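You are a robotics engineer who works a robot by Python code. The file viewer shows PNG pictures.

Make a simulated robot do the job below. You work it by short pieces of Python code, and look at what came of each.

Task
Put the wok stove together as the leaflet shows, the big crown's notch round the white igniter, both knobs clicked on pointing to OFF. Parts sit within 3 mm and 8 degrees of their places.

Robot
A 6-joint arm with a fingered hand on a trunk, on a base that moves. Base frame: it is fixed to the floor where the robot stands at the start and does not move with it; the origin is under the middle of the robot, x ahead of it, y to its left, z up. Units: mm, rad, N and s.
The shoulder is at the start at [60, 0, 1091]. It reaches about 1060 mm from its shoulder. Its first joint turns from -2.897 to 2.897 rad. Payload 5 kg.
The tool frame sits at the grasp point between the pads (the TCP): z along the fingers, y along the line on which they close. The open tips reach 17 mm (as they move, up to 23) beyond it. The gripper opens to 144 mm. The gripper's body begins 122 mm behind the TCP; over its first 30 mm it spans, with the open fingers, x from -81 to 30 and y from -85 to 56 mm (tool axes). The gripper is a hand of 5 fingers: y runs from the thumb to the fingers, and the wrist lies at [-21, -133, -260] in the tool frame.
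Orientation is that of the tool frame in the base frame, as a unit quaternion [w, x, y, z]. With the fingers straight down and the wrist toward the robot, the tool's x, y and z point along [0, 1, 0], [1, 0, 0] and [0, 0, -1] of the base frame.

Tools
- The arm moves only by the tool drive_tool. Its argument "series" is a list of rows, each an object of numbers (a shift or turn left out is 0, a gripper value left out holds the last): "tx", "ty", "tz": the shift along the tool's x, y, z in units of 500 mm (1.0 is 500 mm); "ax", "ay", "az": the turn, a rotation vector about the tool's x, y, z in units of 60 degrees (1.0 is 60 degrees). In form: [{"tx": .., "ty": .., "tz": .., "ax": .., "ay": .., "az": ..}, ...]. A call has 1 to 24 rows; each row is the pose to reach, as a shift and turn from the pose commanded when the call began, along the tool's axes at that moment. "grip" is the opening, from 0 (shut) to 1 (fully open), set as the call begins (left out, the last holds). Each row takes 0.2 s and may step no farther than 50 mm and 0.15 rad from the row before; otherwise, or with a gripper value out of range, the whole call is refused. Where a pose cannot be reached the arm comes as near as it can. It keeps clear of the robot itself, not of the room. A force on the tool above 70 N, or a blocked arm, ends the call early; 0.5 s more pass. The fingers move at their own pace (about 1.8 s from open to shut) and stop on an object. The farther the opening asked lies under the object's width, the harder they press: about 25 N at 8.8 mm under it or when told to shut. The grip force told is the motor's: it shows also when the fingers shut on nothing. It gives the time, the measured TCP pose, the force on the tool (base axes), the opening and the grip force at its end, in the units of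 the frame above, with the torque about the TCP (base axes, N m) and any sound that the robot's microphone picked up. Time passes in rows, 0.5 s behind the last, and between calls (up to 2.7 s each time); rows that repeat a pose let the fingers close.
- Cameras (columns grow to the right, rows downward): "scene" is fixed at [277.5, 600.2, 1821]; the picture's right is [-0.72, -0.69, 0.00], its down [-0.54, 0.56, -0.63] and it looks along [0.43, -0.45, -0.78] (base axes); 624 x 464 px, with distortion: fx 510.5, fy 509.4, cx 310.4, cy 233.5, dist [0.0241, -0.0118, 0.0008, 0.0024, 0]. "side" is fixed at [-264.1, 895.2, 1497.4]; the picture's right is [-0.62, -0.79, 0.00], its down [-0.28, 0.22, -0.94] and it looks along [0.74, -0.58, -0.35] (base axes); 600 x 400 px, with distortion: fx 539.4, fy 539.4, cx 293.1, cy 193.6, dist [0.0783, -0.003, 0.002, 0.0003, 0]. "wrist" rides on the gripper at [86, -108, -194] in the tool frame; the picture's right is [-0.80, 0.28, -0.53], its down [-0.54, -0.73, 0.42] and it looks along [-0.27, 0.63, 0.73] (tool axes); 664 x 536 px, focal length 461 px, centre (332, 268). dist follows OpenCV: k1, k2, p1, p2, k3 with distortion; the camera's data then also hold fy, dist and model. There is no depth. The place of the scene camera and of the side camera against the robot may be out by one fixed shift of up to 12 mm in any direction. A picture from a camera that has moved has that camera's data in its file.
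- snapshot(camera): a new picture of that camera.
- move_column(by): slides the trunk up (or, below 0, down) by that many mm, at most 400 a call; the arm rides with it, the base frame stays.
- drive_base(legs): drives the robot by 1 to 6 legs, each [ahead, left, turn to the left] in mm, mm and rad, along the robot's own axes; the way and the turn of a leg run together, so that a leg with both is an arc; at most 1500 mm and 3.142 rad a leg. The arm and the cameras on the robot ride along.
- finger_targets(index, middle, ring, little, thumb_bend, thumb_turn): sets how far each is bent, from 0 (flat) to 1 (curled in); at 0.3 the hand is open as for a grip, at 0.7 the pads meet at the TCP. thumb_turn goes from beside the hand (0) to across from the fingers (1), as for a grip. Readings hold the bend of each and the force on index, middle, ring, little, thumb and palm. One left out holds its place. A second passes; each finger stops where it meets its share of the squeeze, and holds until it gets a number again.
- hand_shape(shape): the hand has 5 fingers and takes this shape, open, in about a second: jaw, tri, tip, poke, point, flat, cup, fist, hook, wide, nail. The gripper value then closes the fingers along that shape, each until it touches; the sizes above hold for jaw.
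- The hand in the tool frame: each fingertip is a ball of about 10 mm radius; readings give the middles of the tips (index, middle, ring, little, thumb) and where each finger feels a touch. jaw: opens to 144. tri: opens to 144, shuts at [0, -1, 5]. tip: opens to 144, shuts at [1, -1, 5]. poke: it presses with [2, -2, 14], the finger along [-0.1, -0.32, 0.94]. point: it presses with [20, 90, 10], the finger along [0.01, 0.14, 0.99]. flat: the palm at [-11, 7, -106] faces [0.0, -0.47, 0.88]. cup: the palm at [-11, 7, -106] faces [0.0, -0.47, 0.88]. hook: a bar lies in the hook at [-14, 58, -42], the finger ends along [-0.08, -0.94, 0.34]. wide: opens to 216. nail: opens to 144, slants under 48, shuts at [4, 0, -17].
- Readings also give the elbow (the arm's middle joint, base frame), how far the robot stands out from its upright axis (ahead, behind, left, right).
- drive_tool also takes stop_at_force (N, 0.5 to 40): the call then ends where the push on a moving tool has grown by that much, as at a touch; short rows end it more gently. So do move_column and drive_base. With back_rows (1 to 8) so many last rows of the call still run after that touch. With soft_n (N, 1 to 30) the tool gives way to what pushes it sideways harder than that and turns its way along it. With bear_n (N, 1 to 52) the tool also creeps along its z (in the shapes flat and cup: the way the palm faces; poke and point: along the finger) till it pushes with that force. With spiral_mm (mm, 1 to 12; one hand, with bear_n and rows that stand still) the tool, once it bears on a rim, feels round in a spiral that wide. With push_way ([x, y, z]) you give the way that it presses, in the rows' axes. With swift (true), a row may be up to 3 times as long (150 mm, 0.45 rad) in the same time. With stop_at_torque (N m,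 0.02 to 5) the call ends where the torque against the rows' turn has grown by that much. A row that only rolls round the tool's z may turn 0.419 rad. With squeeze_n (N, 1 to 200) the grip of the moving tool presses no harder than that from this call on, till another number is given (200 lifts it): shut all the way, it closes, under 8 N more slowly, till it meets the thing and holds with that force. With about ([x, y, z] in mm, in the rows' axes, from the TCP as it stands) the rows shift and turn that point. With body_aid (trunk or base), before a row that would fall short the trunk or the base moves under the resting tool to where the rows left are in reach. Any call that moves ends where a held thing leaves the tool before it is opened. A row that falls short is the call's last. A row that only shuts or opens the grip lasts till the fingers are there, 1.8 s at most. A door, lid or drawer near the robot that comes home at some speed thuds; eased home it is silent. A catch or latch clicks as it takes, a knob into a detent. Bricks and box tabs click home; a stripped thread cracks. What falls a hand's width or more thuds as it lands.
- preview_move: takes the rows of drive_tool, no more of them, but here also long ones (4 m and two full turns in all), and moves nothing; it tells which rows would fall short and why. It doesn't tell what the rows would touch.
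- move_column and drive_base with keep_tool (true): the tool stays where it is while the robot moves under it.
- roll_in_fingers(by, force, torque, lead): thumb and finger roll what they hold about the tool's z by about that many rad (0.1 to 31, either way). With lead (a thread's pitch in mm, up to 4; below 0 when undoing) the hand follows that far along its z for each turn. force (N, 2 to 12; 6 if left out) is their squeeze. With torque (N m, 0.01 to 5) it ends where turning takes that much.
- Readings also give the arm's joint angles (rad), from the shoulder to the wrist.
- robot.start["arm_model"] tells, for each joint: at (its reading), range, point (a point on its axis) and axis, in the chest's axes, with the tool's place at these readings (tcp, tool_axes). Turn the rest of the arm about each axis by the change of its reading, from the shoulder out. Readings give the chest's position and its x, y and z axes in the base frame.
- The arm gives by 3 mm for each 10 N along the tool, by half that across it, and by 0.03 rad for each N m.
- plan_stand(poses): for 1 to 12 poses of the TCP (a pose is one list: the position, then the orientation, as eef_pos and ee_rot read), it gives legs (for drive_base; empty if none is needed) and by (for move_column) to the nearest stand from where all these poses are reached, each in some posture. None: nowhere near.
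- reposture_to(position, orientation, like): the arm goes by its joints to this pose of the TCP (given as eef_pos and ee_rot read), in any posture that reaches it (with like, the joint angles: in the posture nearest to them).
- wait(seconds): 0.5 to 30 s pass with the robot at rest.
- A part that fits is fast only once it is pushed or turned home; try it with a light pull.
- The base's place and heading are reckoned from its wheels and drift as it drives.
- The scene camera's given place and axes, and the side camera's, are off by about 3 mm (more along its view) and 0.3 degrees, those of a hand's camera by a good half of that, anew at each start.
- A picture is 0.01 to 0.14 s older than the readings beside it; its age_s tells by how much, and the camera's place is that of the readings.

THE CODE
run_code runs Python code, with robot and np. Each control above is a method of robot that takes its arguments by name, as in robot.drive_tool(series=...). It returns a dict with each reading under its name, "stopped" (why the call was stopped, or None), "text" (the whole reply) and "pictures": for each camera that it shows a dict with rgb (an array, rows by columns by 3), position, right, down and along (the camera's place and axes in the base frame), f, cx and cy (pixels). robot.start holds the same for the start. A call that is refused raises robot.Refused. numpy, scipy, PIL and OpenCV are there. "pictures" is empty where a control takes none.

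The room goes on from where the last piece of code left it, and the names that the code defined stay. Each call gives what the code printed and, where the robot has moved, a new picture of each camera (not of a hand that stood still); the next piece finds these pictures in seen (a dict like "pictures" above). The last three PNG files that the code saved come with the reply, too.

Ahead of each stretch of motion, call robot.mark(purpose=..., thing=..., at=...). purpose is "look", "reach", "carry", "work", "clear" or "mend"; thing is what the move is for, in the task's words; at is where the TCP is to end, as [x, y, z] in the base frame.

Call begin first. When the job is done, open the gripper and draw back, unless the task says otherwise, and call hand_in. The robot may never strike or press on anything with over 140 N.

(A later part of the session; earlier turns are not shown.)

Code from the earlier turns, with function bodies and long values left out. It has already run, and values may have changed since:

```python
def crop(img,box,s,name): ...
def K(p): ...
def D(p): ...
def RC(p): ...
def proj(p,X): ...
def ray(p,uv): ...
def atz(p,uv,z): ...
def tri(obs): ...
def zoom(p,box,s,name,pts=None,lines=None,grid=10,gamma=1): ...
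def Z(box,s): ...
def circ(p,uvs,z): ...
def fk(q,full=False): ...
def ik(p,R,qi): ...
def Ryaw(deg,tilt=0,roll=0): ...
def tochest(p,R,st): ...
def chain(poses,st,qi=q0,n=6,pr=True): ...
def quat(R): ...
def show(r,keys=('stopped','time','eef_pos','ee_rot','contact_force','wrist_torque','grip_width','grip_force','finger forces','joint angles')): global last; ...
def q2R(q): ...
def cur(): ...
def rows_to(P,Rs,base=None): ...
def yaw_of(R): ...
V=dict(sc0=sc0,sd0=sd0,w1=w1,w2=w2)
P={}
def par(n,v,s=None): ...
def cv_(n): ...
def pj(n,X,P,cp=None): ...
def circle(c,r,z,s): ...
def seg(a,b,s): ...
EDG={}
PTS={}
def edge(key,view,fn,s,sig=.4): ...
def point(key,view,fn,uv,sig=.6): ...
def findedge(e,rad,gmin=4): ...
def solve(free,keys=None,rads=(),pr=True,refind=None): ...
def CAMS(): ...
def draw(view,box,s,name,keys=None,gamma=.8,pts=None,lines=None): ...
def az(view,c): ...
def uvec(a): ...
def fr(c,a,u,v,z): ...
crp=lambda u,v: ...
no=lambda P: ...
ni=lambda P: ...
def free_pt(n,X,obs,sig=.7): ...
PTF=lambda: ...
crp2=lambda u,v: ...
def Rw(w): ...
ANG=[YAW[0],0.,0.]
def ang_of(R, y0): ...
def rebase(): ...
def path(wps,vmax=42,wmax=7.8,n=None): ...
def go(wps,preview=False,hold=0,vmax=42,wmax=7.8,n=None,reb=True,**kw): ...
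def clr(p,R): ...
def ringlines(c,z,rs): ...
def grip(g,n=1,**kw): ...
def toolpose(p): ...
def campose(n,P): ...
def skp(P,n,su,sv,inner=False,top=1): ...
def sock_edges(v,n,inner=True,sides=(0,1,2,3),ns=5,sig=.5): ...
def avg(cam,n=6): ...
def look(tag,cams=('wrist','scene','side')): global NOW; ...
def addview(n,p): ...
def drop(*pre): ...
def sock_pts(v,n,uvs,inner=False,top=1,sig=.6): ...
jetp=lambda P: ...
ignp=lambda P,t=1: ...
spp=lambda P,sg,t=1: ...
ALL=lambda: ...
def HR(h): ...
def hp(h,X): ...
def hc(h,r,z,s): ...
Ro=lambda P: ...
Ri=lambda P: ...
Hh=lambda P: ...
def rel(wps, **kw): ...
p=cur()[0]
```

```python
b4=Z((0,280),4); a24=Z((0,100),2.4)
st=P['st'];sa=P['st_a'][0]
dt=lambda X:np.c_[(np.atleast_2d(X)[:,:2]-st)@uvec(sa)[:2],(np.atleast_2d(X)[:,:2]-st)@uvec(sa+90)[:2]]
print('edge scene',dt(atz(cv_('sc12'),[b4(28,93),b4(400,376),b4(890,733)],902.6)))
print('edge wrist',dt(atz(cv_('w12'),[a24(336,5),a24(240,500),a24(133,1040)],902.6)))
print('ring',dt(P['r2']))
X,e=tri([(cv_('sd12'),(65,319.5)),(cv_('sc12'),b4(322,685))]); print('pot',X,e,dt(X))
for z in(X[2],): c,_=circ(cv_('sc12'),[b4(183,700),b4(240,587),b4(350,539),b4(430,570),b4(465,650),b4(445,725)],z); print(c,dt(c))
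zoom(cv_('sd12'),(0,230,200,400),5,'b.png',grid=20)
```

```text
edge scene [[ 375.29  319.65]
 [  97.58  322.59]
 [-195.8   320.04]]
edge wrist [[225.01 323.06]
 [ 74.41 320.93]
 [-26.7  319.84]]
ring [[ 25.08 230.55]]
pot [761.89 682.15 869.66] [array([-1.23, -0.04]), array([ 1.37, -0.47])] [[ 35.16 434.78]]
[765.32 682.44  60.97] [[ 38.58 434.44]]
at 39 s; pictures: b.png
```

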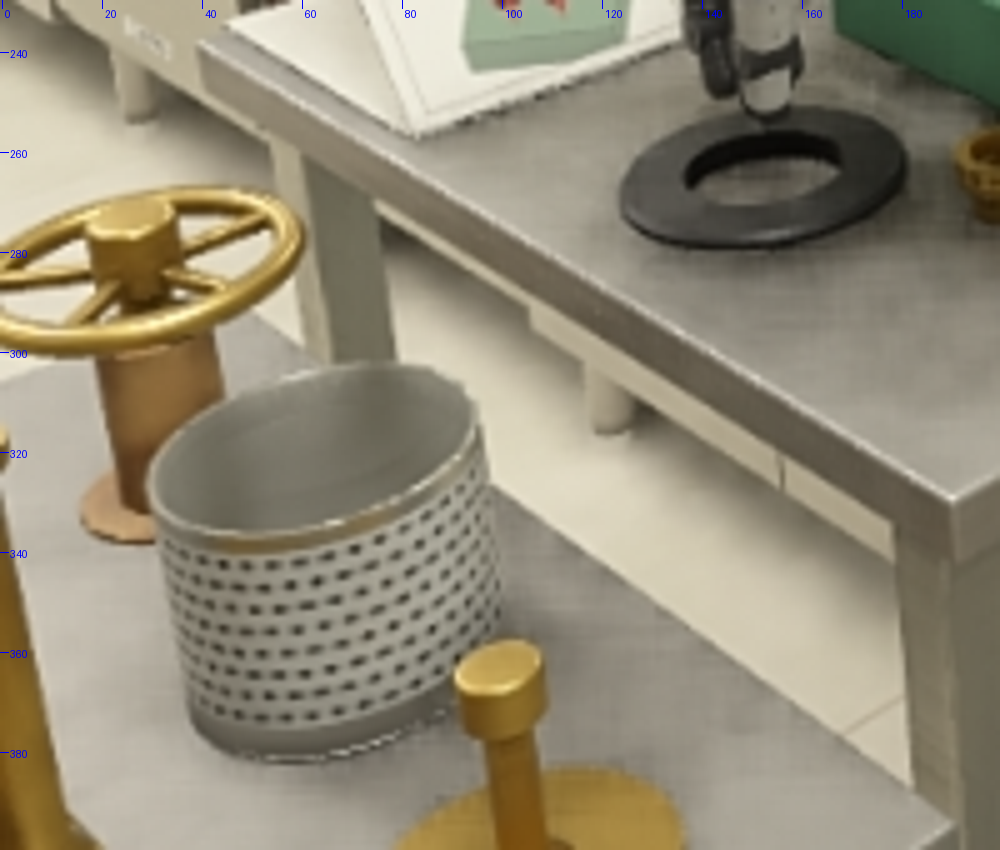

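```python
yw=-59.5;u=uvec(yw+180);c0=np.r_[P['r2'],0]
def W(p,z,*a): return (p[0],p[1],z,*a)
go([W(c0+4*u,945,yw),W(c0+4*u,918,yw),W(c0+45.5*u,913,yw,-3),W(c0+45.5*u,1040,yw,-3),(807,248,1040,-45,-3),(807,248,1005,-45,-3)],preview=True)
robot.mark(purpose='mend',thing='ring cap',at=[*(c0+45.5*u)[:2],913])
r=go([W(c0+4*u,948,yw),W(c0+4*u,919,yw)],vmax=12,wmax=6,grip=0.95)
print(r['fingertips'])
look(13)
draw('w13',(140,200,460,536),3,'a.png',lines=ringlines(P['r2'],P['tz']+13.2,[34.75,60.4]),gamma=.6)
```

```text
20 rows; every row is in reach
fingertips at the last pose, as now bent (base frame): [[822.0, 250.0, 999.0], [803.0, 232.0, 999.0], [771.0, 233.0, 1082.0], [758.0, 223.0, 1092.0], [793.0, 261.0, 999.0]]
stopped: None | time: 41.5 | eef_pos: [787.3, 483.0, 918.0] | ee_rot: [0.001, 0.965, 0.261, 0.0] | contact_force: [-0.5, -0.2, -0.3] | wrist_torque: [-0.02, 0.0, -0.01] | grip_width: 133.6 | grip_force: 0.1 | finger forces: [0.0, 0.0, 0.0, 0.0, 0.1, 0.0] | joint angles: [-0.953, 0.712, 0.0, 1.335, -1.11, 1.71, 1.66]
    ["joints allow a turn about the tool's z of: [1.222, -1.571]"]
   err [ 0.39  0.08 -1.  ] [-0.11 -0.03 -0.23]
[[12.1, 79.0, 5.8], [-12.5, 78.5, 6.2], [-34.9, -10.4, -78.4], [-50.9, -12.0, -88.0], [-0.5, -78.9, 3.9]]
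w13 [786.4  483.39 918.5 ] [-59.61  -0.04  -0.01] 1
at 42 s; pictures: scene, wrist, side, a.png
```

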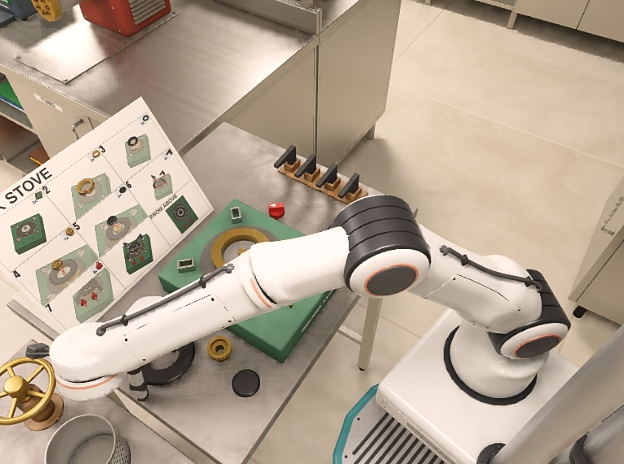

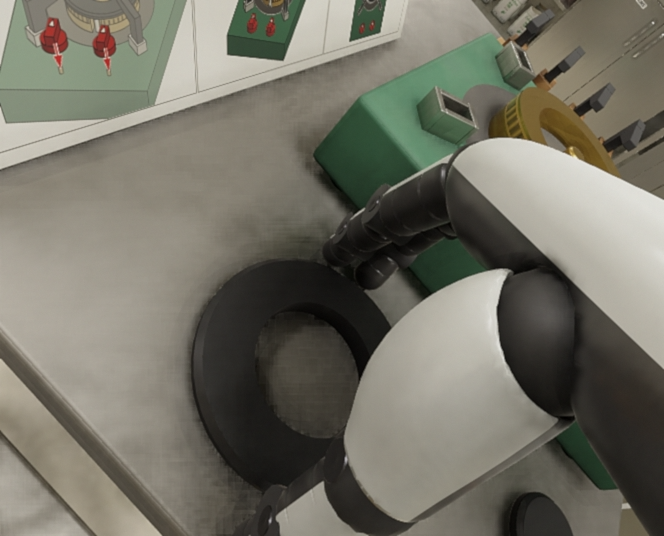

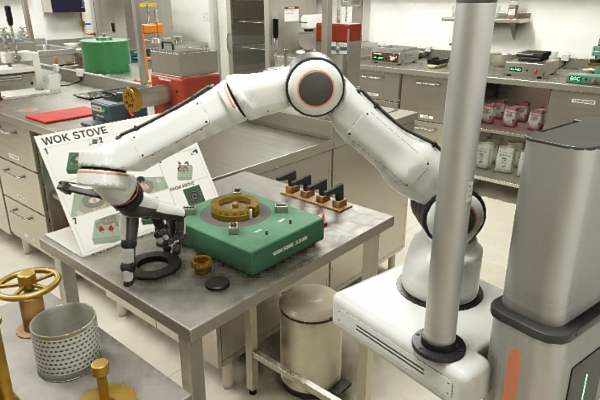

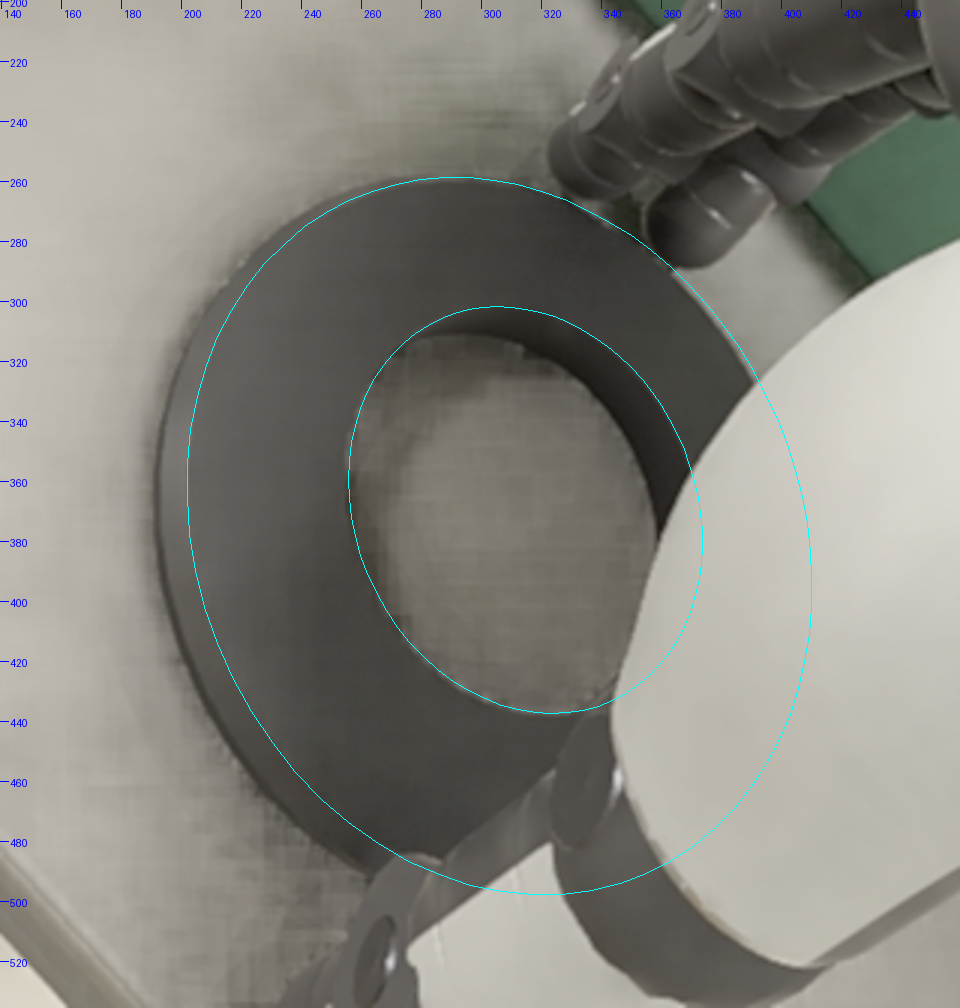

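```python
r=go([W(c0+32*u,918,yw,0),W(c0+45.5*u,912.8,yw,-3)],vmax=6,wmax=1)
print(r['fingertips'])
look(14)
draw('w14',(100,180,460,536),2.8,'a.png',lines=ringlines((c0+37*u)[:2],P['tz']+13.2,[34.75,60.4])+[np.array([fr(st,sa,d,320.5,902.6) for d in(-100,0,100)])],gamma=.6)
zoom(cv_('sd14'),(85,215,185,295),11,'b.png',gamma=.7)
```

```text
stopped: None | time: 44.0 | eef_pos: [765.6, 517.1, 913.3] | ee_rot: [0.023, 0.964, 0.265, 0.008] | contact_force: [1.3, -1.9, 0.6] | wrist_torque: [-0.03, -0.05, 0.01] | grip_width: 135.3 | grip_force: 0.0 | finger forces: [1.2, 0.2, 0.0, 0.0, 0.0, 0.1] | joint angles: [-1.028, 0.791, 0.0, 1.234, -1.173, 1.817, 1.658]
    ['touch: [[10.6, 68.2, 5.6], [-12.3, 70.7, 6.1], -, -, -]', "joints allow a turn about the tool's z of: [0.873, -1.571]"]
   err [-0.25 -1.57  0.5 ] [ 0.28 -0.05  0.25]
[[13.0, 78.3, 6.2], [-12.7, 79.1, 6.0], [-34.9, -10.4, -78.4], [-50.9, -12.0, -88.0], [-0.5, -78.9, 3.9]]
w14 [765.15 518.84 913.36] [-59.28  -2.85   0.23] 2
at 44 s; pictures: scene, wrist, side, a.png, b.png
```

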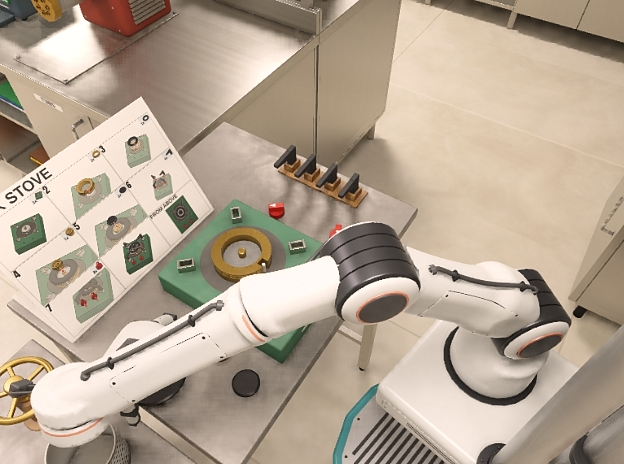

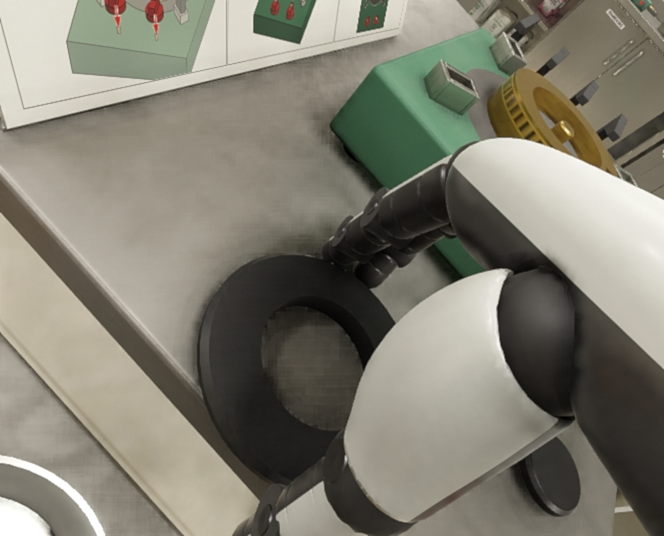

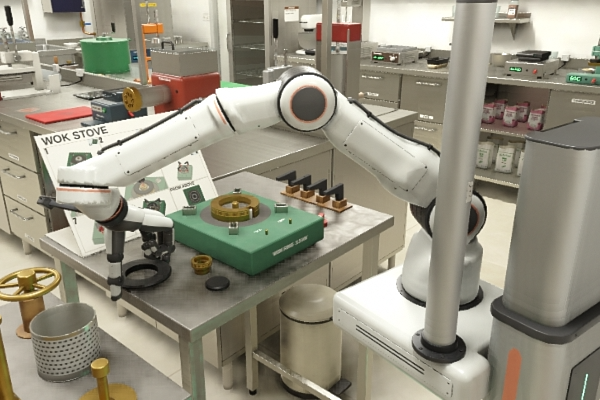

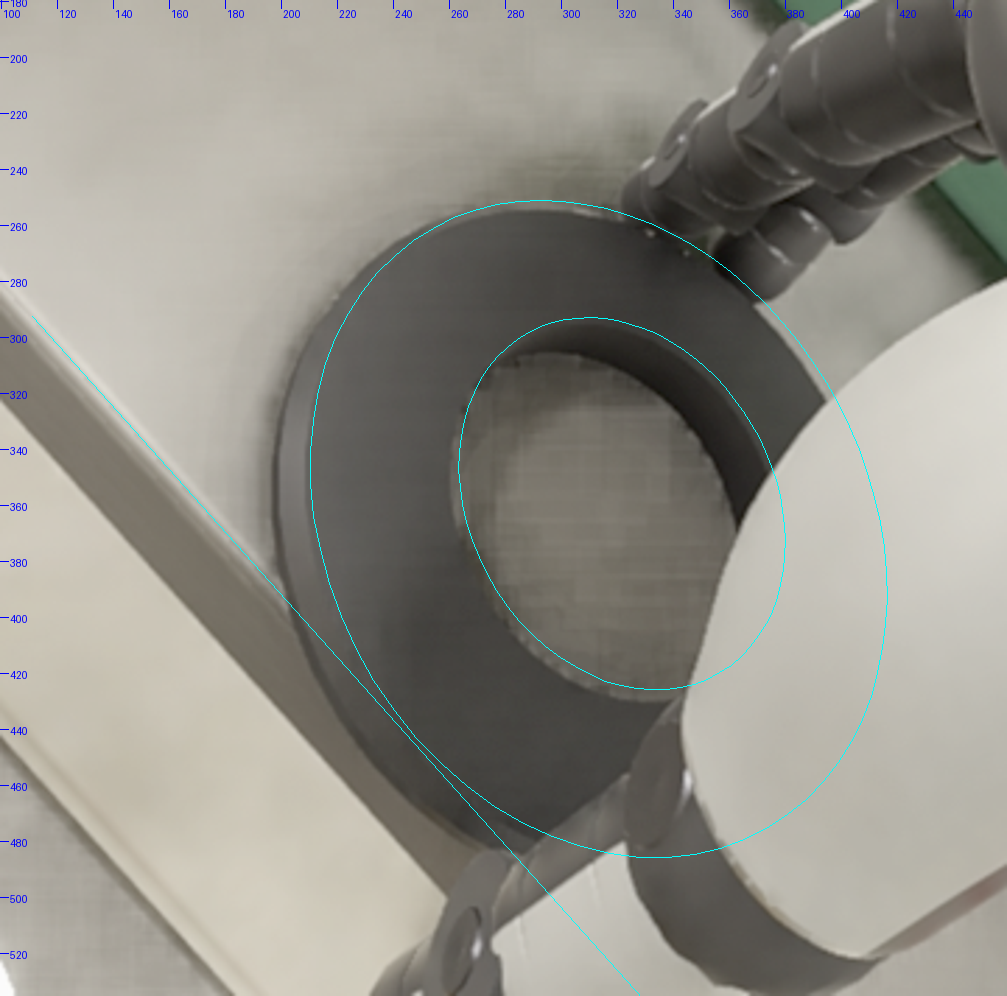

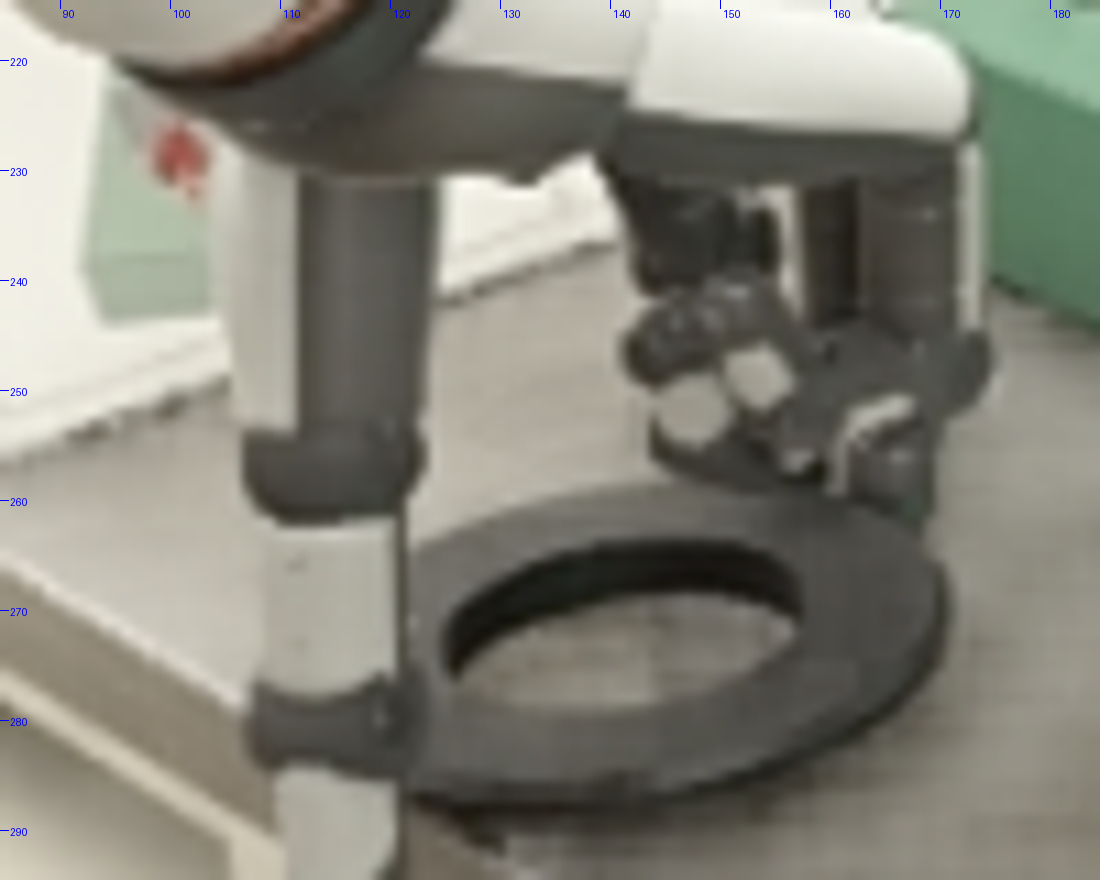

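```python
r=robot.drive_tool(series=[dict(tz=1.5/500)]*4,grip=0,squeeze_n=16); show(r); print(r['fingertips'])
look(15,('wrist',))
draw('w15',(100,180,460,536),2.8,'a.png',gamma=.6)
```

```text
stopped: None | time: 45.4 | eef_pos: [764.4, 517.3, 912.7] | ee_rot: [0.026, 0.964, 0.265, 0.008] | contact_force: [-0.1, 0.1, 3.1] | wrist_torque: [-0.21, -0.11, 0.01] | grip_width: 122.2 | grip_force: 16.3 | finger forces: [1.0, 3.1, 0.1, 0.0, 2.2, 0.0] | joint angles: [-1.03, 0.796, 0.0, 1.229, -1.18, 1.824, 1.655]
    ['mean force: [0.12, 0.38, 1.92]', 'touch: [[9.7, 68.3, 5.1], [-15.4, 78.1, 14.6], -, -, [-0.1, -56.0, 1.5]]', "joints allow a turn about the tool's z of: [0.873, -1.571]"]
[[12.3, 76.5, 5.6], [-11.5, 76.9, 5.4], [-35.1, -9.9, -79.0], [-50.9, -12.0, -88.0], [0.3, -66.6, 5.0]]
w15 [764.65 519.67 911.65] [-59.18  -3.28   0.1 ] 1
at 45 s; pictures: scene, wrist, side, a.png
```

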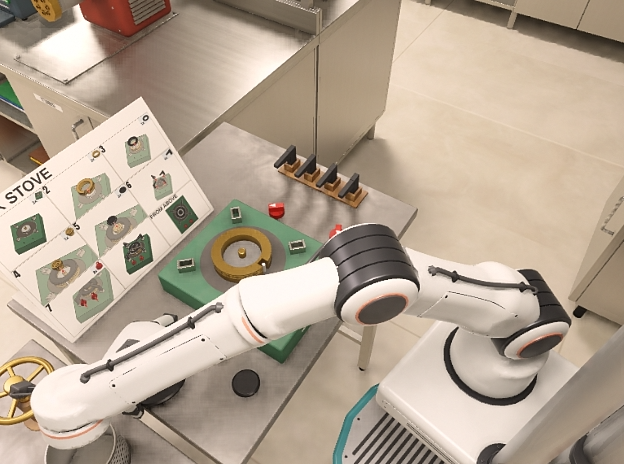

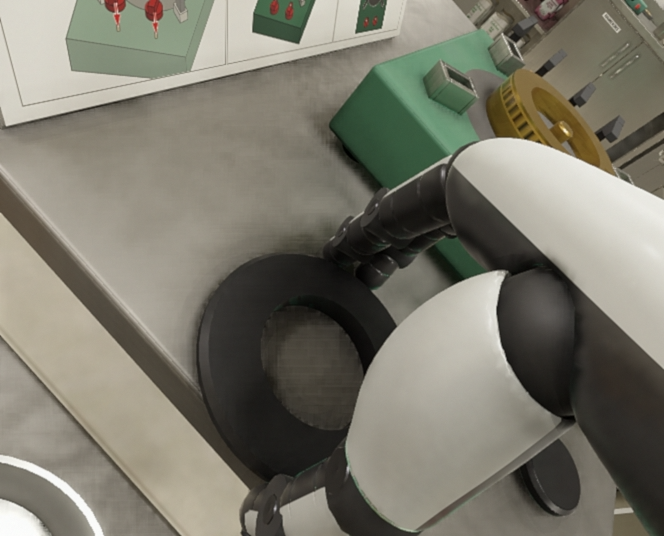

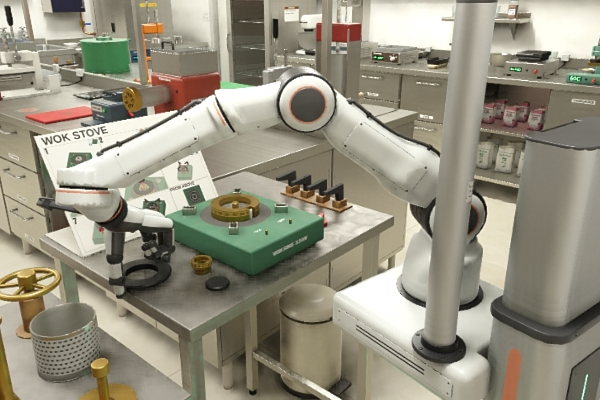

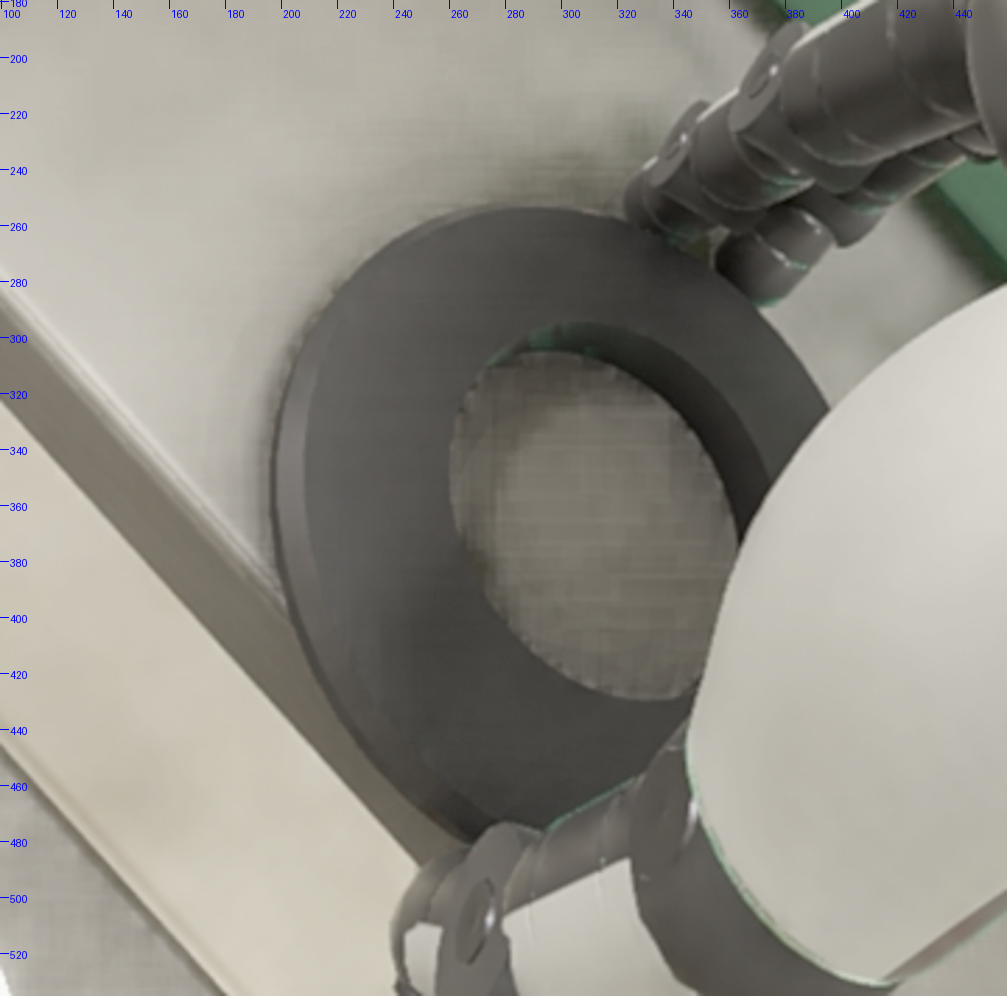

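```python
r=robot.wait(seconds=0.5); show(r); print(r['fingertips'])
ff=r['finger forces']
if ff[4]>9 and ff[0]>3 and ff[1]>3:
    robot.mark(purpose='carry',thing='ring cap',at=[807,248,1005])
    r=rel([(0,0,16)],vmax=4); print(r['fingertips'])
look(16,('wrist','side'))
draw('w16',(100,180,460,536),2.8,'a.png',gamma=.6)
zoom(cv_('sd16'),(85,215,185,305),10,'b.png',gamma=.7)
```

```text
stopped: None | time: 45.9 | eef_pos: [764.5, 517.8, 912.7] | ee_rot: [0.029, 0.964, 0.264, 0.008] | contact_force: [0.0, 0.1, 2.0] | wrist_torque: [-0.2, -0.06, -0.01] | grip_width: 122.7 | grip_force: 15.9 | finger forces: [7.2, 8.1, 0.1, 0.0, 13.4, 0.0] | joint angles: [-1.031, 0.796, 0.0, 1.229, -1.183, 1.827, 1.655]
    ['mean force: [-0.31, 0.25, 2.52]', 'touch: [[11.6, 68.2, 6.2], [-13.2, 69.9, 9.4], -, -, [0.9, -56.5, 2.4]]']
[[12.8, 76.4, 6.1], [-11.3, 76.0, 5.9], [-35.2, -9.3, -86.8], [-51.3, -11.8, -94.9], [0.4, -63.3, 4.1]]
stopped: None | time: 47.5 | eef_pos: [765.9, 518.0, 927.2] | ee_rot: [0.024, 0.964, 0.264, 0.007] | contact_force: [0.1, 0.2, -2.1] | wrist_torque: [0.01, 0.01, -0.02] | grip_width: 119.8 | grip_force: 16.3 | finger forces: [6.6, 6.9, 0.0, 0.0, 14.1, 0.0] | joint angles: [-1.028, 0.775, 0.0, 1.22, -1.189, 1.85, 1.623]
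    ['touch: [[11.4, 67.9, 5.6], [-12.3, 67.5, 6.1], -, -, [0.2, -56.3, 1.9]]', "joints allow a turn about the tool's z of: [0.698, -1.571]"]
   err [ 1.4  0.2 -1.5] [0.52 0.26 0.  ]
[[12.0, 74.7, 5.6], [-13.0, 75.2, 5.9], [-35.9, -6.2, -92.9], [-52.3, -8.0, -100.4], [-0.3, -64.0, 3.7]]
w16 [764.92 519.97 928.53] [-59.26  -2.82   0.15] 1
at 48 s; pictures: scene, wrist, side, a.png, b.png
```

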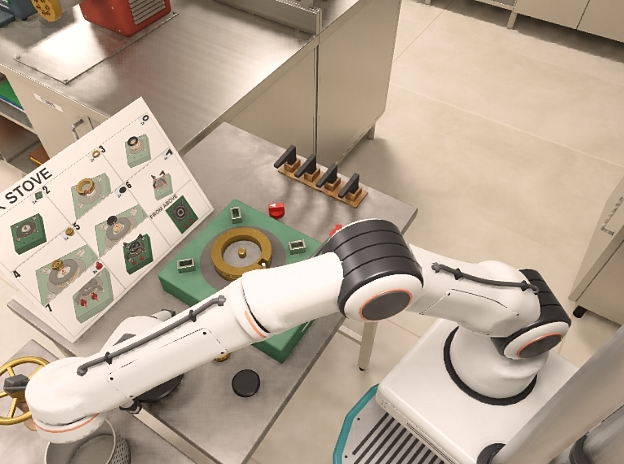

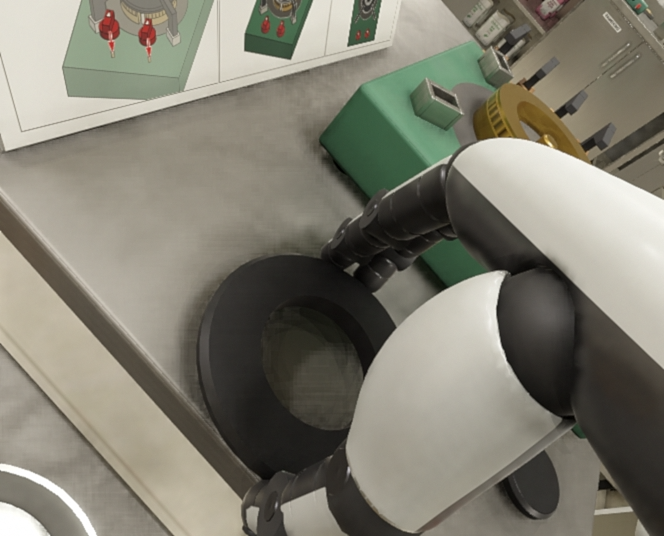

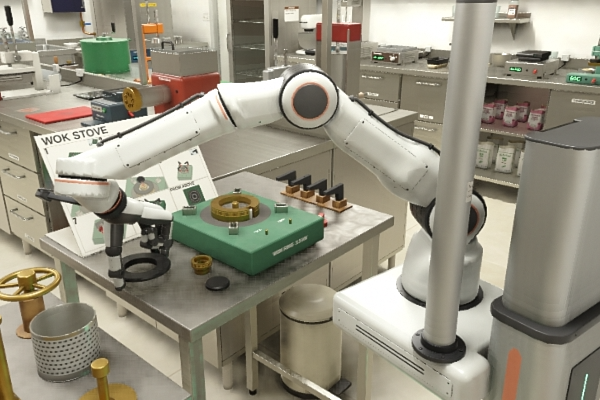

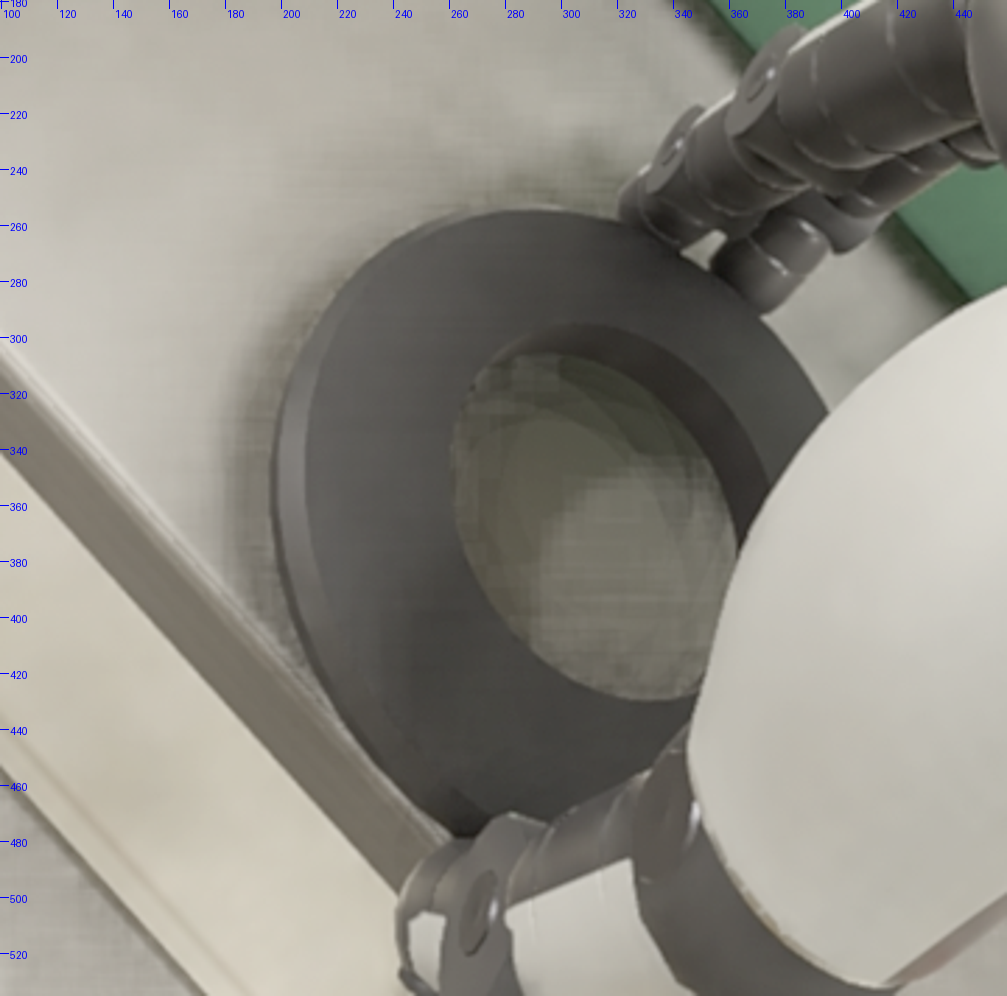

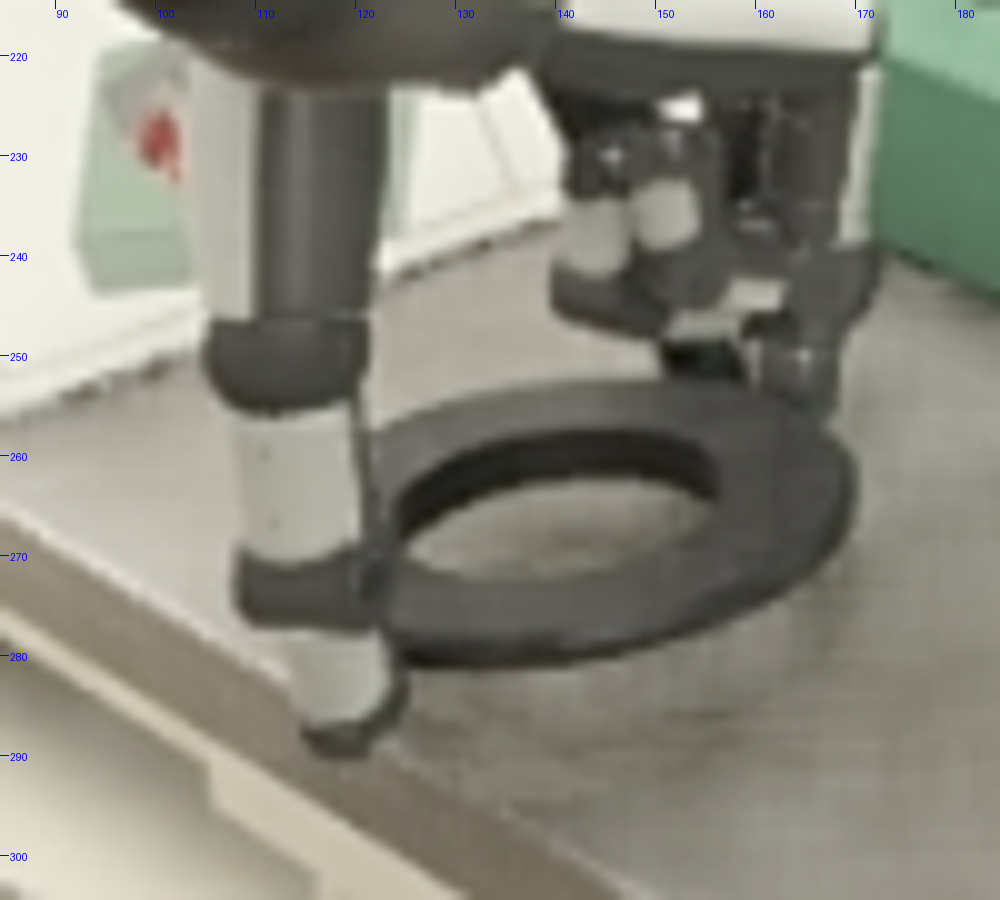

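```python
par('cs',P['st']+[1,0])
for v in('sc16',) if 'sc16' in V else ():pass
for v in('sc14','sd14'):
    a=az(v,P['st'])
    edge('cs_in'+v,v,lambda P,s:circle(P['cs'],Ri(P),P['st_z']+Hh(P),s),np.arange(0,360,10) if v[1]=='c' else a+np.r_[-80:20:10,100:260:10])
    edge('cs_out'+v,v,lambda P,s:circle(P['cs'],Ro(P),P['st_z']+Hh(P),s),a+180+np.arange(-80,81,8))
    edge('cs_bot'+v,v,lambda P,s:circle(P['cs'],Ro(P),P['st_z'],s),a+np.arange(-75,10,8))
solve(['cs'],keys=['cs_'],rads=(1.5,1))
def fit_ring(v,other=()):
    drop('h_'); tp,tR=V[v]['tp'],V[v]['tR']; y=ang_of(tR,ANG[0])[0]
    par('h',[*(tp+tR@[0,6,-1]),0,0,0],[20,20,20,5,5,.01]); D_=lambda P:P['rgD']
    edge('h_in'+v,v,lambda P,s:hc(P['h'],D_(P)[1],0,s),y+np.arange(20,185,7))
    edge('h_boti'+v,v,lambda P,s:hc(P['h'],D_(P)[1],-D_(P)[2],s),y+np.arange(-30,55,7))
    edge('h_near'+v,v,lambda P,s:hc(P['h'],D_(P)[0],D_(P)[3]-D_(P)[2],s),y+np.arange(85,160,6))
    edge('h_far'+v,v,lambda P,s:hc(P['h'],D_(P)[0]-3,0,s),y+np.arange(-45,-22,4),.8)
    for o in other:
        b=az(o,P['h'])
        edge('h_in'+o,o,lambda P,s:hc(P['h'],D_(P)[1],0,s),b+np.arange(0,360,12))
        edge('h_boti'+o,o,lambda P,s:hc(P['h'],D_(P)[1],-D_(P)[2],s),b+180+np.arange(-45,46,10))
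        edge('h_near'+o,o,lambda P,s:hc(P['h'],D_(P)[0],D_(P)[3]-D_(P)[2],s),b+np.arange(-10,80,8))
    solve(['h'],keys=['h_'+x+v for x in('in','boti','near','far')],rads=(6,3,1.5))
    o=tR.T@(P['h'][:3]-tp-P[v+'_t']); print('in tool',o,tR.T@HR(P['h'])[:,2]); return o
o=fit_ring('w16'); draw('w16',(100,180,460,536),2.8,'a.png',gamma=.6)
draw('sc14',(195,215,295,290),10,'b.png')
```

```text
cs [807.63 248.2 ] +- [0.17 0.14]
{'cs_botsc14': 0.54}
h [769.37 515.28 931.82   1.34   0.73   0.  ] +- [0.08 0.29 0.47 0.19 0.22 0.01]
{'h_inw16': 0.84}
in tool [ 1.43  6.46 -2.97] [ 0.    0.08 -1.  ]
at 48 s; pictures: a.png, b.png
```

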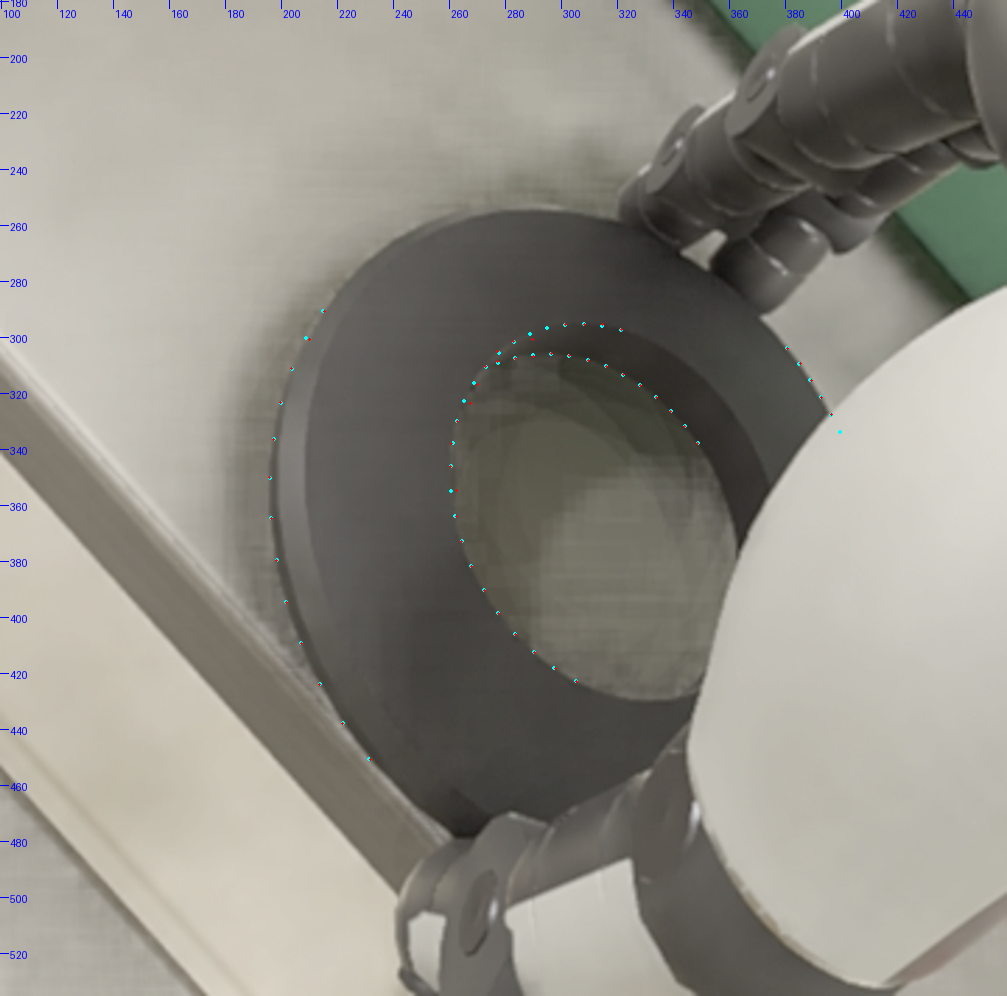

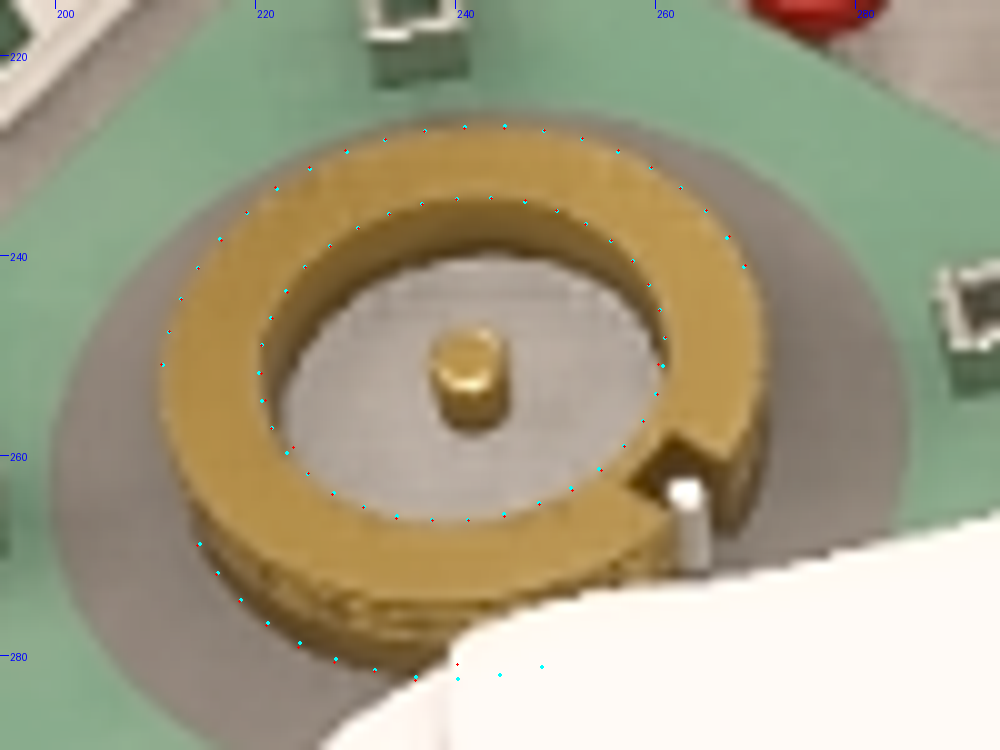

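```python
a=(-35,-3.6,0); Rr=Ryaw(*a); tgt=np.array([806.8,248.2,1023])-Rr@o
print(tgt)
r=go([(776,492,960,-57,-3.3),(790,450,1025,-52,-3.6),(800,330,1050,-42,-3.6),(tgt[0],tgt[1]+4,1043,*a),(*tgt,*a)],vmax=22)
look(17)
zoom(cv_('w17'),(0,100,500,536),2.2,'a.png',gamma=.7,grid=20,lines=ringlines(P['cs'],P['st_z']+26.85,[40.6,59.9])+ringlines(P['st'],P['st_z'],[87.6]))
zoom(cv_('sd17'),(195,165,275,230),12,'b.png',gamma=.7)
```

```text
[ 800.85  250.62 1019.63]
stopped: None | time: 51.6 | eef_pos: [800.0, 251.1, 1020.1] | ee_rot: [0.029, 0.888, 0.459, 0.013] | contact_force: [0.1, -0.4, -2.1] | wrist_torque: [0.01, 0.03, 0.0] | grip_width: 122.6 | grip_force: 15.9 | finger forces: [6.4, 7.4, 0.1, 0.0, 14.1, 0.0] | joint angles: [-0.654, 0.033, 0.0, 2.059, -1.155, 1.169, 1.403]
    ['touch: [[9.5, 67.9, 6.5], [-12.8, 67.7, 6.0], -, -, [-0.2, -55.7, 2.0]]', "joints allow a turn about the tool's z of: [2.793, -0.698]"]
   err [-0.85  0.48  0.47] [-0.19  0.09 -0.34]
w17 [ 799.19  252.13 1021.42] [-35.24  -3.6   -0.3 ] 1
at 52 s; pictures: scene, wrist, side, a.png, b.png
```

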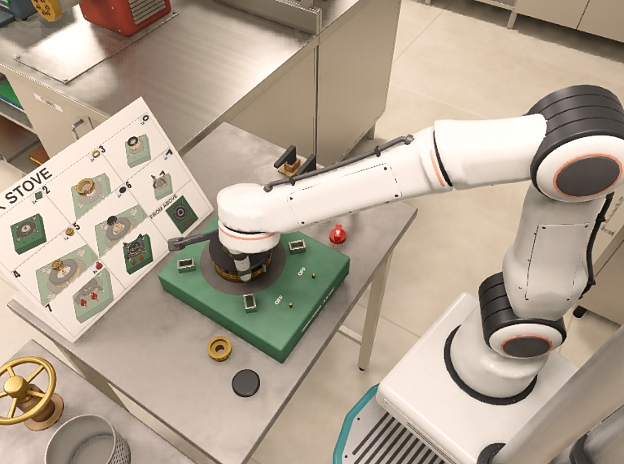

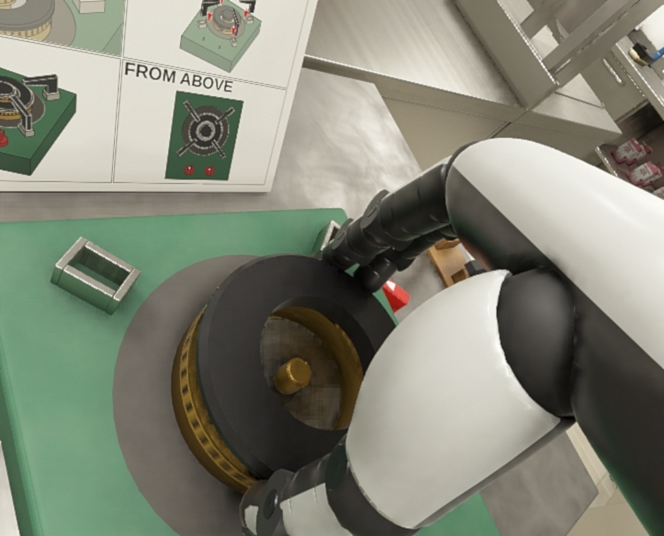

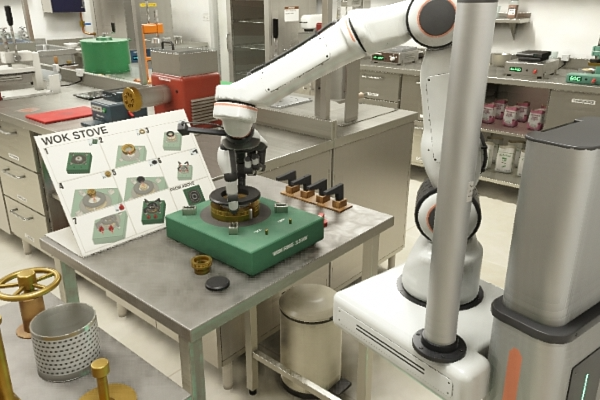

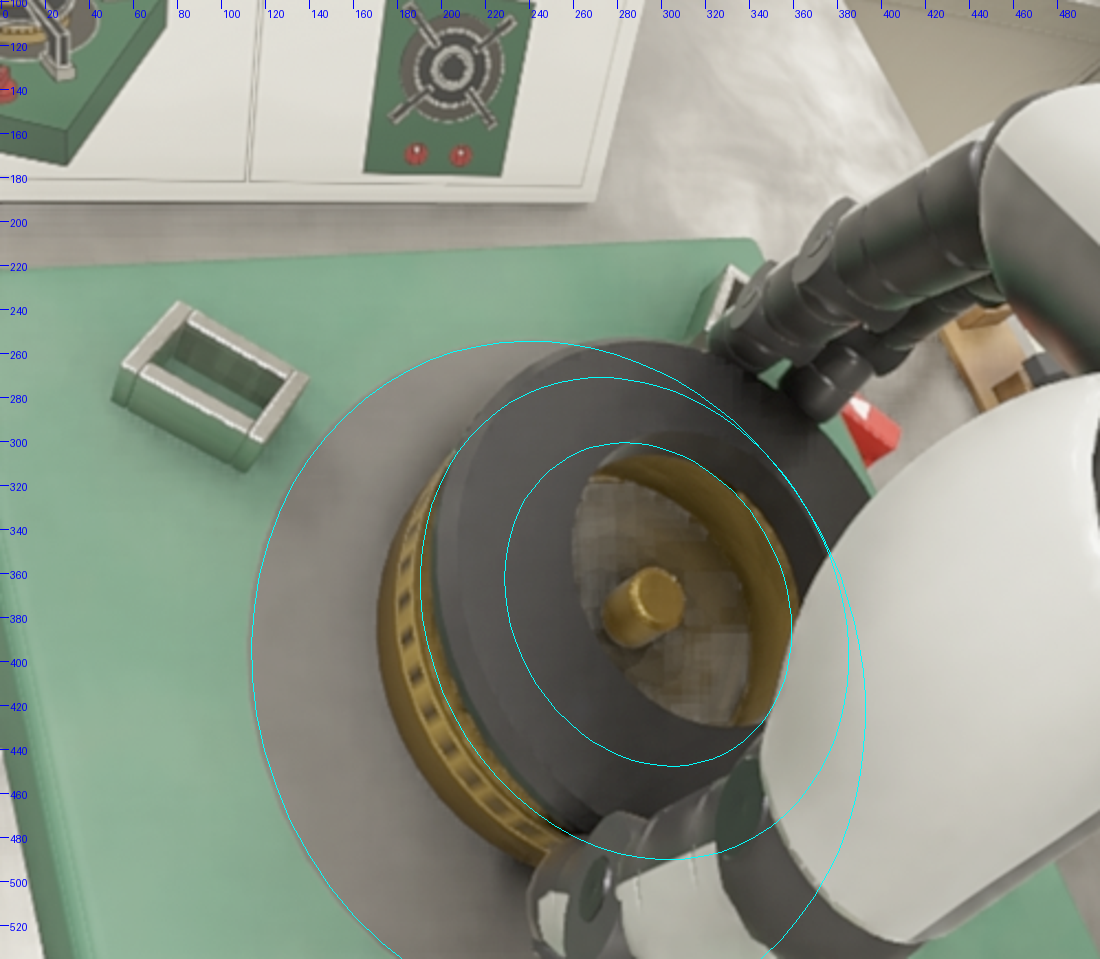

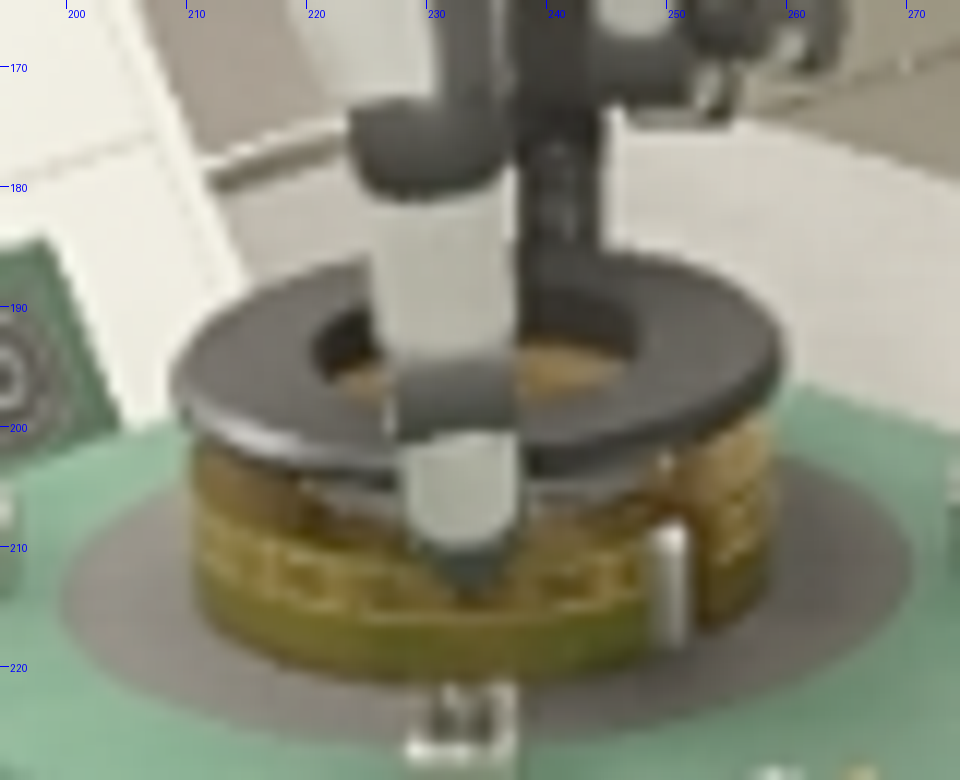

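```python
a22=Z((0,100),2.2); v='w17'
sock_pts(v,'BL',[a22(179,301),a22(310,377),a22(259,445),a22(119,366)])
edge('st_dish'+v,v,lambda P,s:circle(P['st'],P['dish'][0],P['st_z'],s),np.arange(15,125,5))
point('st_jet'+v,v,jetp,a22(657,596),.8)
edge('cs_bot'+v,v,lambda P,s:circle(P['cs'],Ro(P),P['st_z'],s),np.arange(62,130,6),.5)
def keysof(v): return [k for k in list(EDG)+list(PTS) if k.endswith(v) and not k.startswith('h_')]
solve([v+'_t',v+'_r'],keys=keysof(v),rads=(3,1.5)); print(P[v+'_t'],P[v+'_r'])
drop('h_'); 
solve(ALL()+['rg','rgD','cp','cpD','r2','cs'],pr=False); print(P['st'],P['st_z'],P['st_a'],P['cs'],P[v+'_t'],P['wrist_t'],P['tz'],P['rgD'])
o=fit_ring(v)
b=az('sd17',P['h']); D_=lambda P:P['rgD']
edge('h_insd','sd17',lambda P,s:hc(P['h'],D_(P)[1],0,s),b+np.r_[30:140:10,235:310:10])
edge('h_nearsd','sd17',lambda P,s:hc(P['h'],D_(P)[0],D_(P)[3]-D_(P)[2],s),b+np.r_[-80:-25:8,15:85:8])
edge('h_farsd','sd17',lambda P,s:hc(P['h'],D_(P)[0]-2,0,s),b+np.r_[100:145:8,215:260:8],.5)
solve(['h'],keys=['h_'],rads=(1.5,1))
lip=hp(P['h'],[0,0,-13.3])[0]; print('lip',lip,'to crown',P['cs']-lip[:2],'to stove',P['st']-lip[:2],'drop',P['h'][2]-(P['st_z']+Hh(P)+6.9))
draw('w17',(40,200,420,536),2.8,'a.png',gamma=.6);draw('sd17',(195,165,275,230),12,'b.png',gamma=.7)
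```

```text
{'cs_botw17': 0.88, 'sk_BL(-1, 1)01w17': 1.23, 'st_jetw17': 1.53}
[-0.33 -0.55  0.99] [ 0.01  0.04 -0.06]
[806.03 248.37] [972.73] [10.44] [807.07 248.67] [-0.11 -0.37  0.52] [ 1.73 -1.81  3.15] [902.07] [62.81 34.95 13.37  6.62]
h [ 804.97  249.53 1025.15   -0.33    1.19   -0.  ] +- [0.17 0.24 0.45 0.2  0.21 0.01]
{'h_botiw17': 0.67}
in tool [ 1.57  6.29 -2.83] [ 0.01  0.08 -1.  ]
h [ 805.26  249.09 1024.3    -0.39    0.9    -0.  ] +- [0.11 0.14 0.24 0.16 0.16 0.01]
{'h_nearsd': 0.6}
lip [ 805.05  249.   1011.  ] to crown [ 2.02 -0.33] to stove [ 0.99 -0.63] drop [17.64]
at 52 s; pictures: a.png, b.png
```

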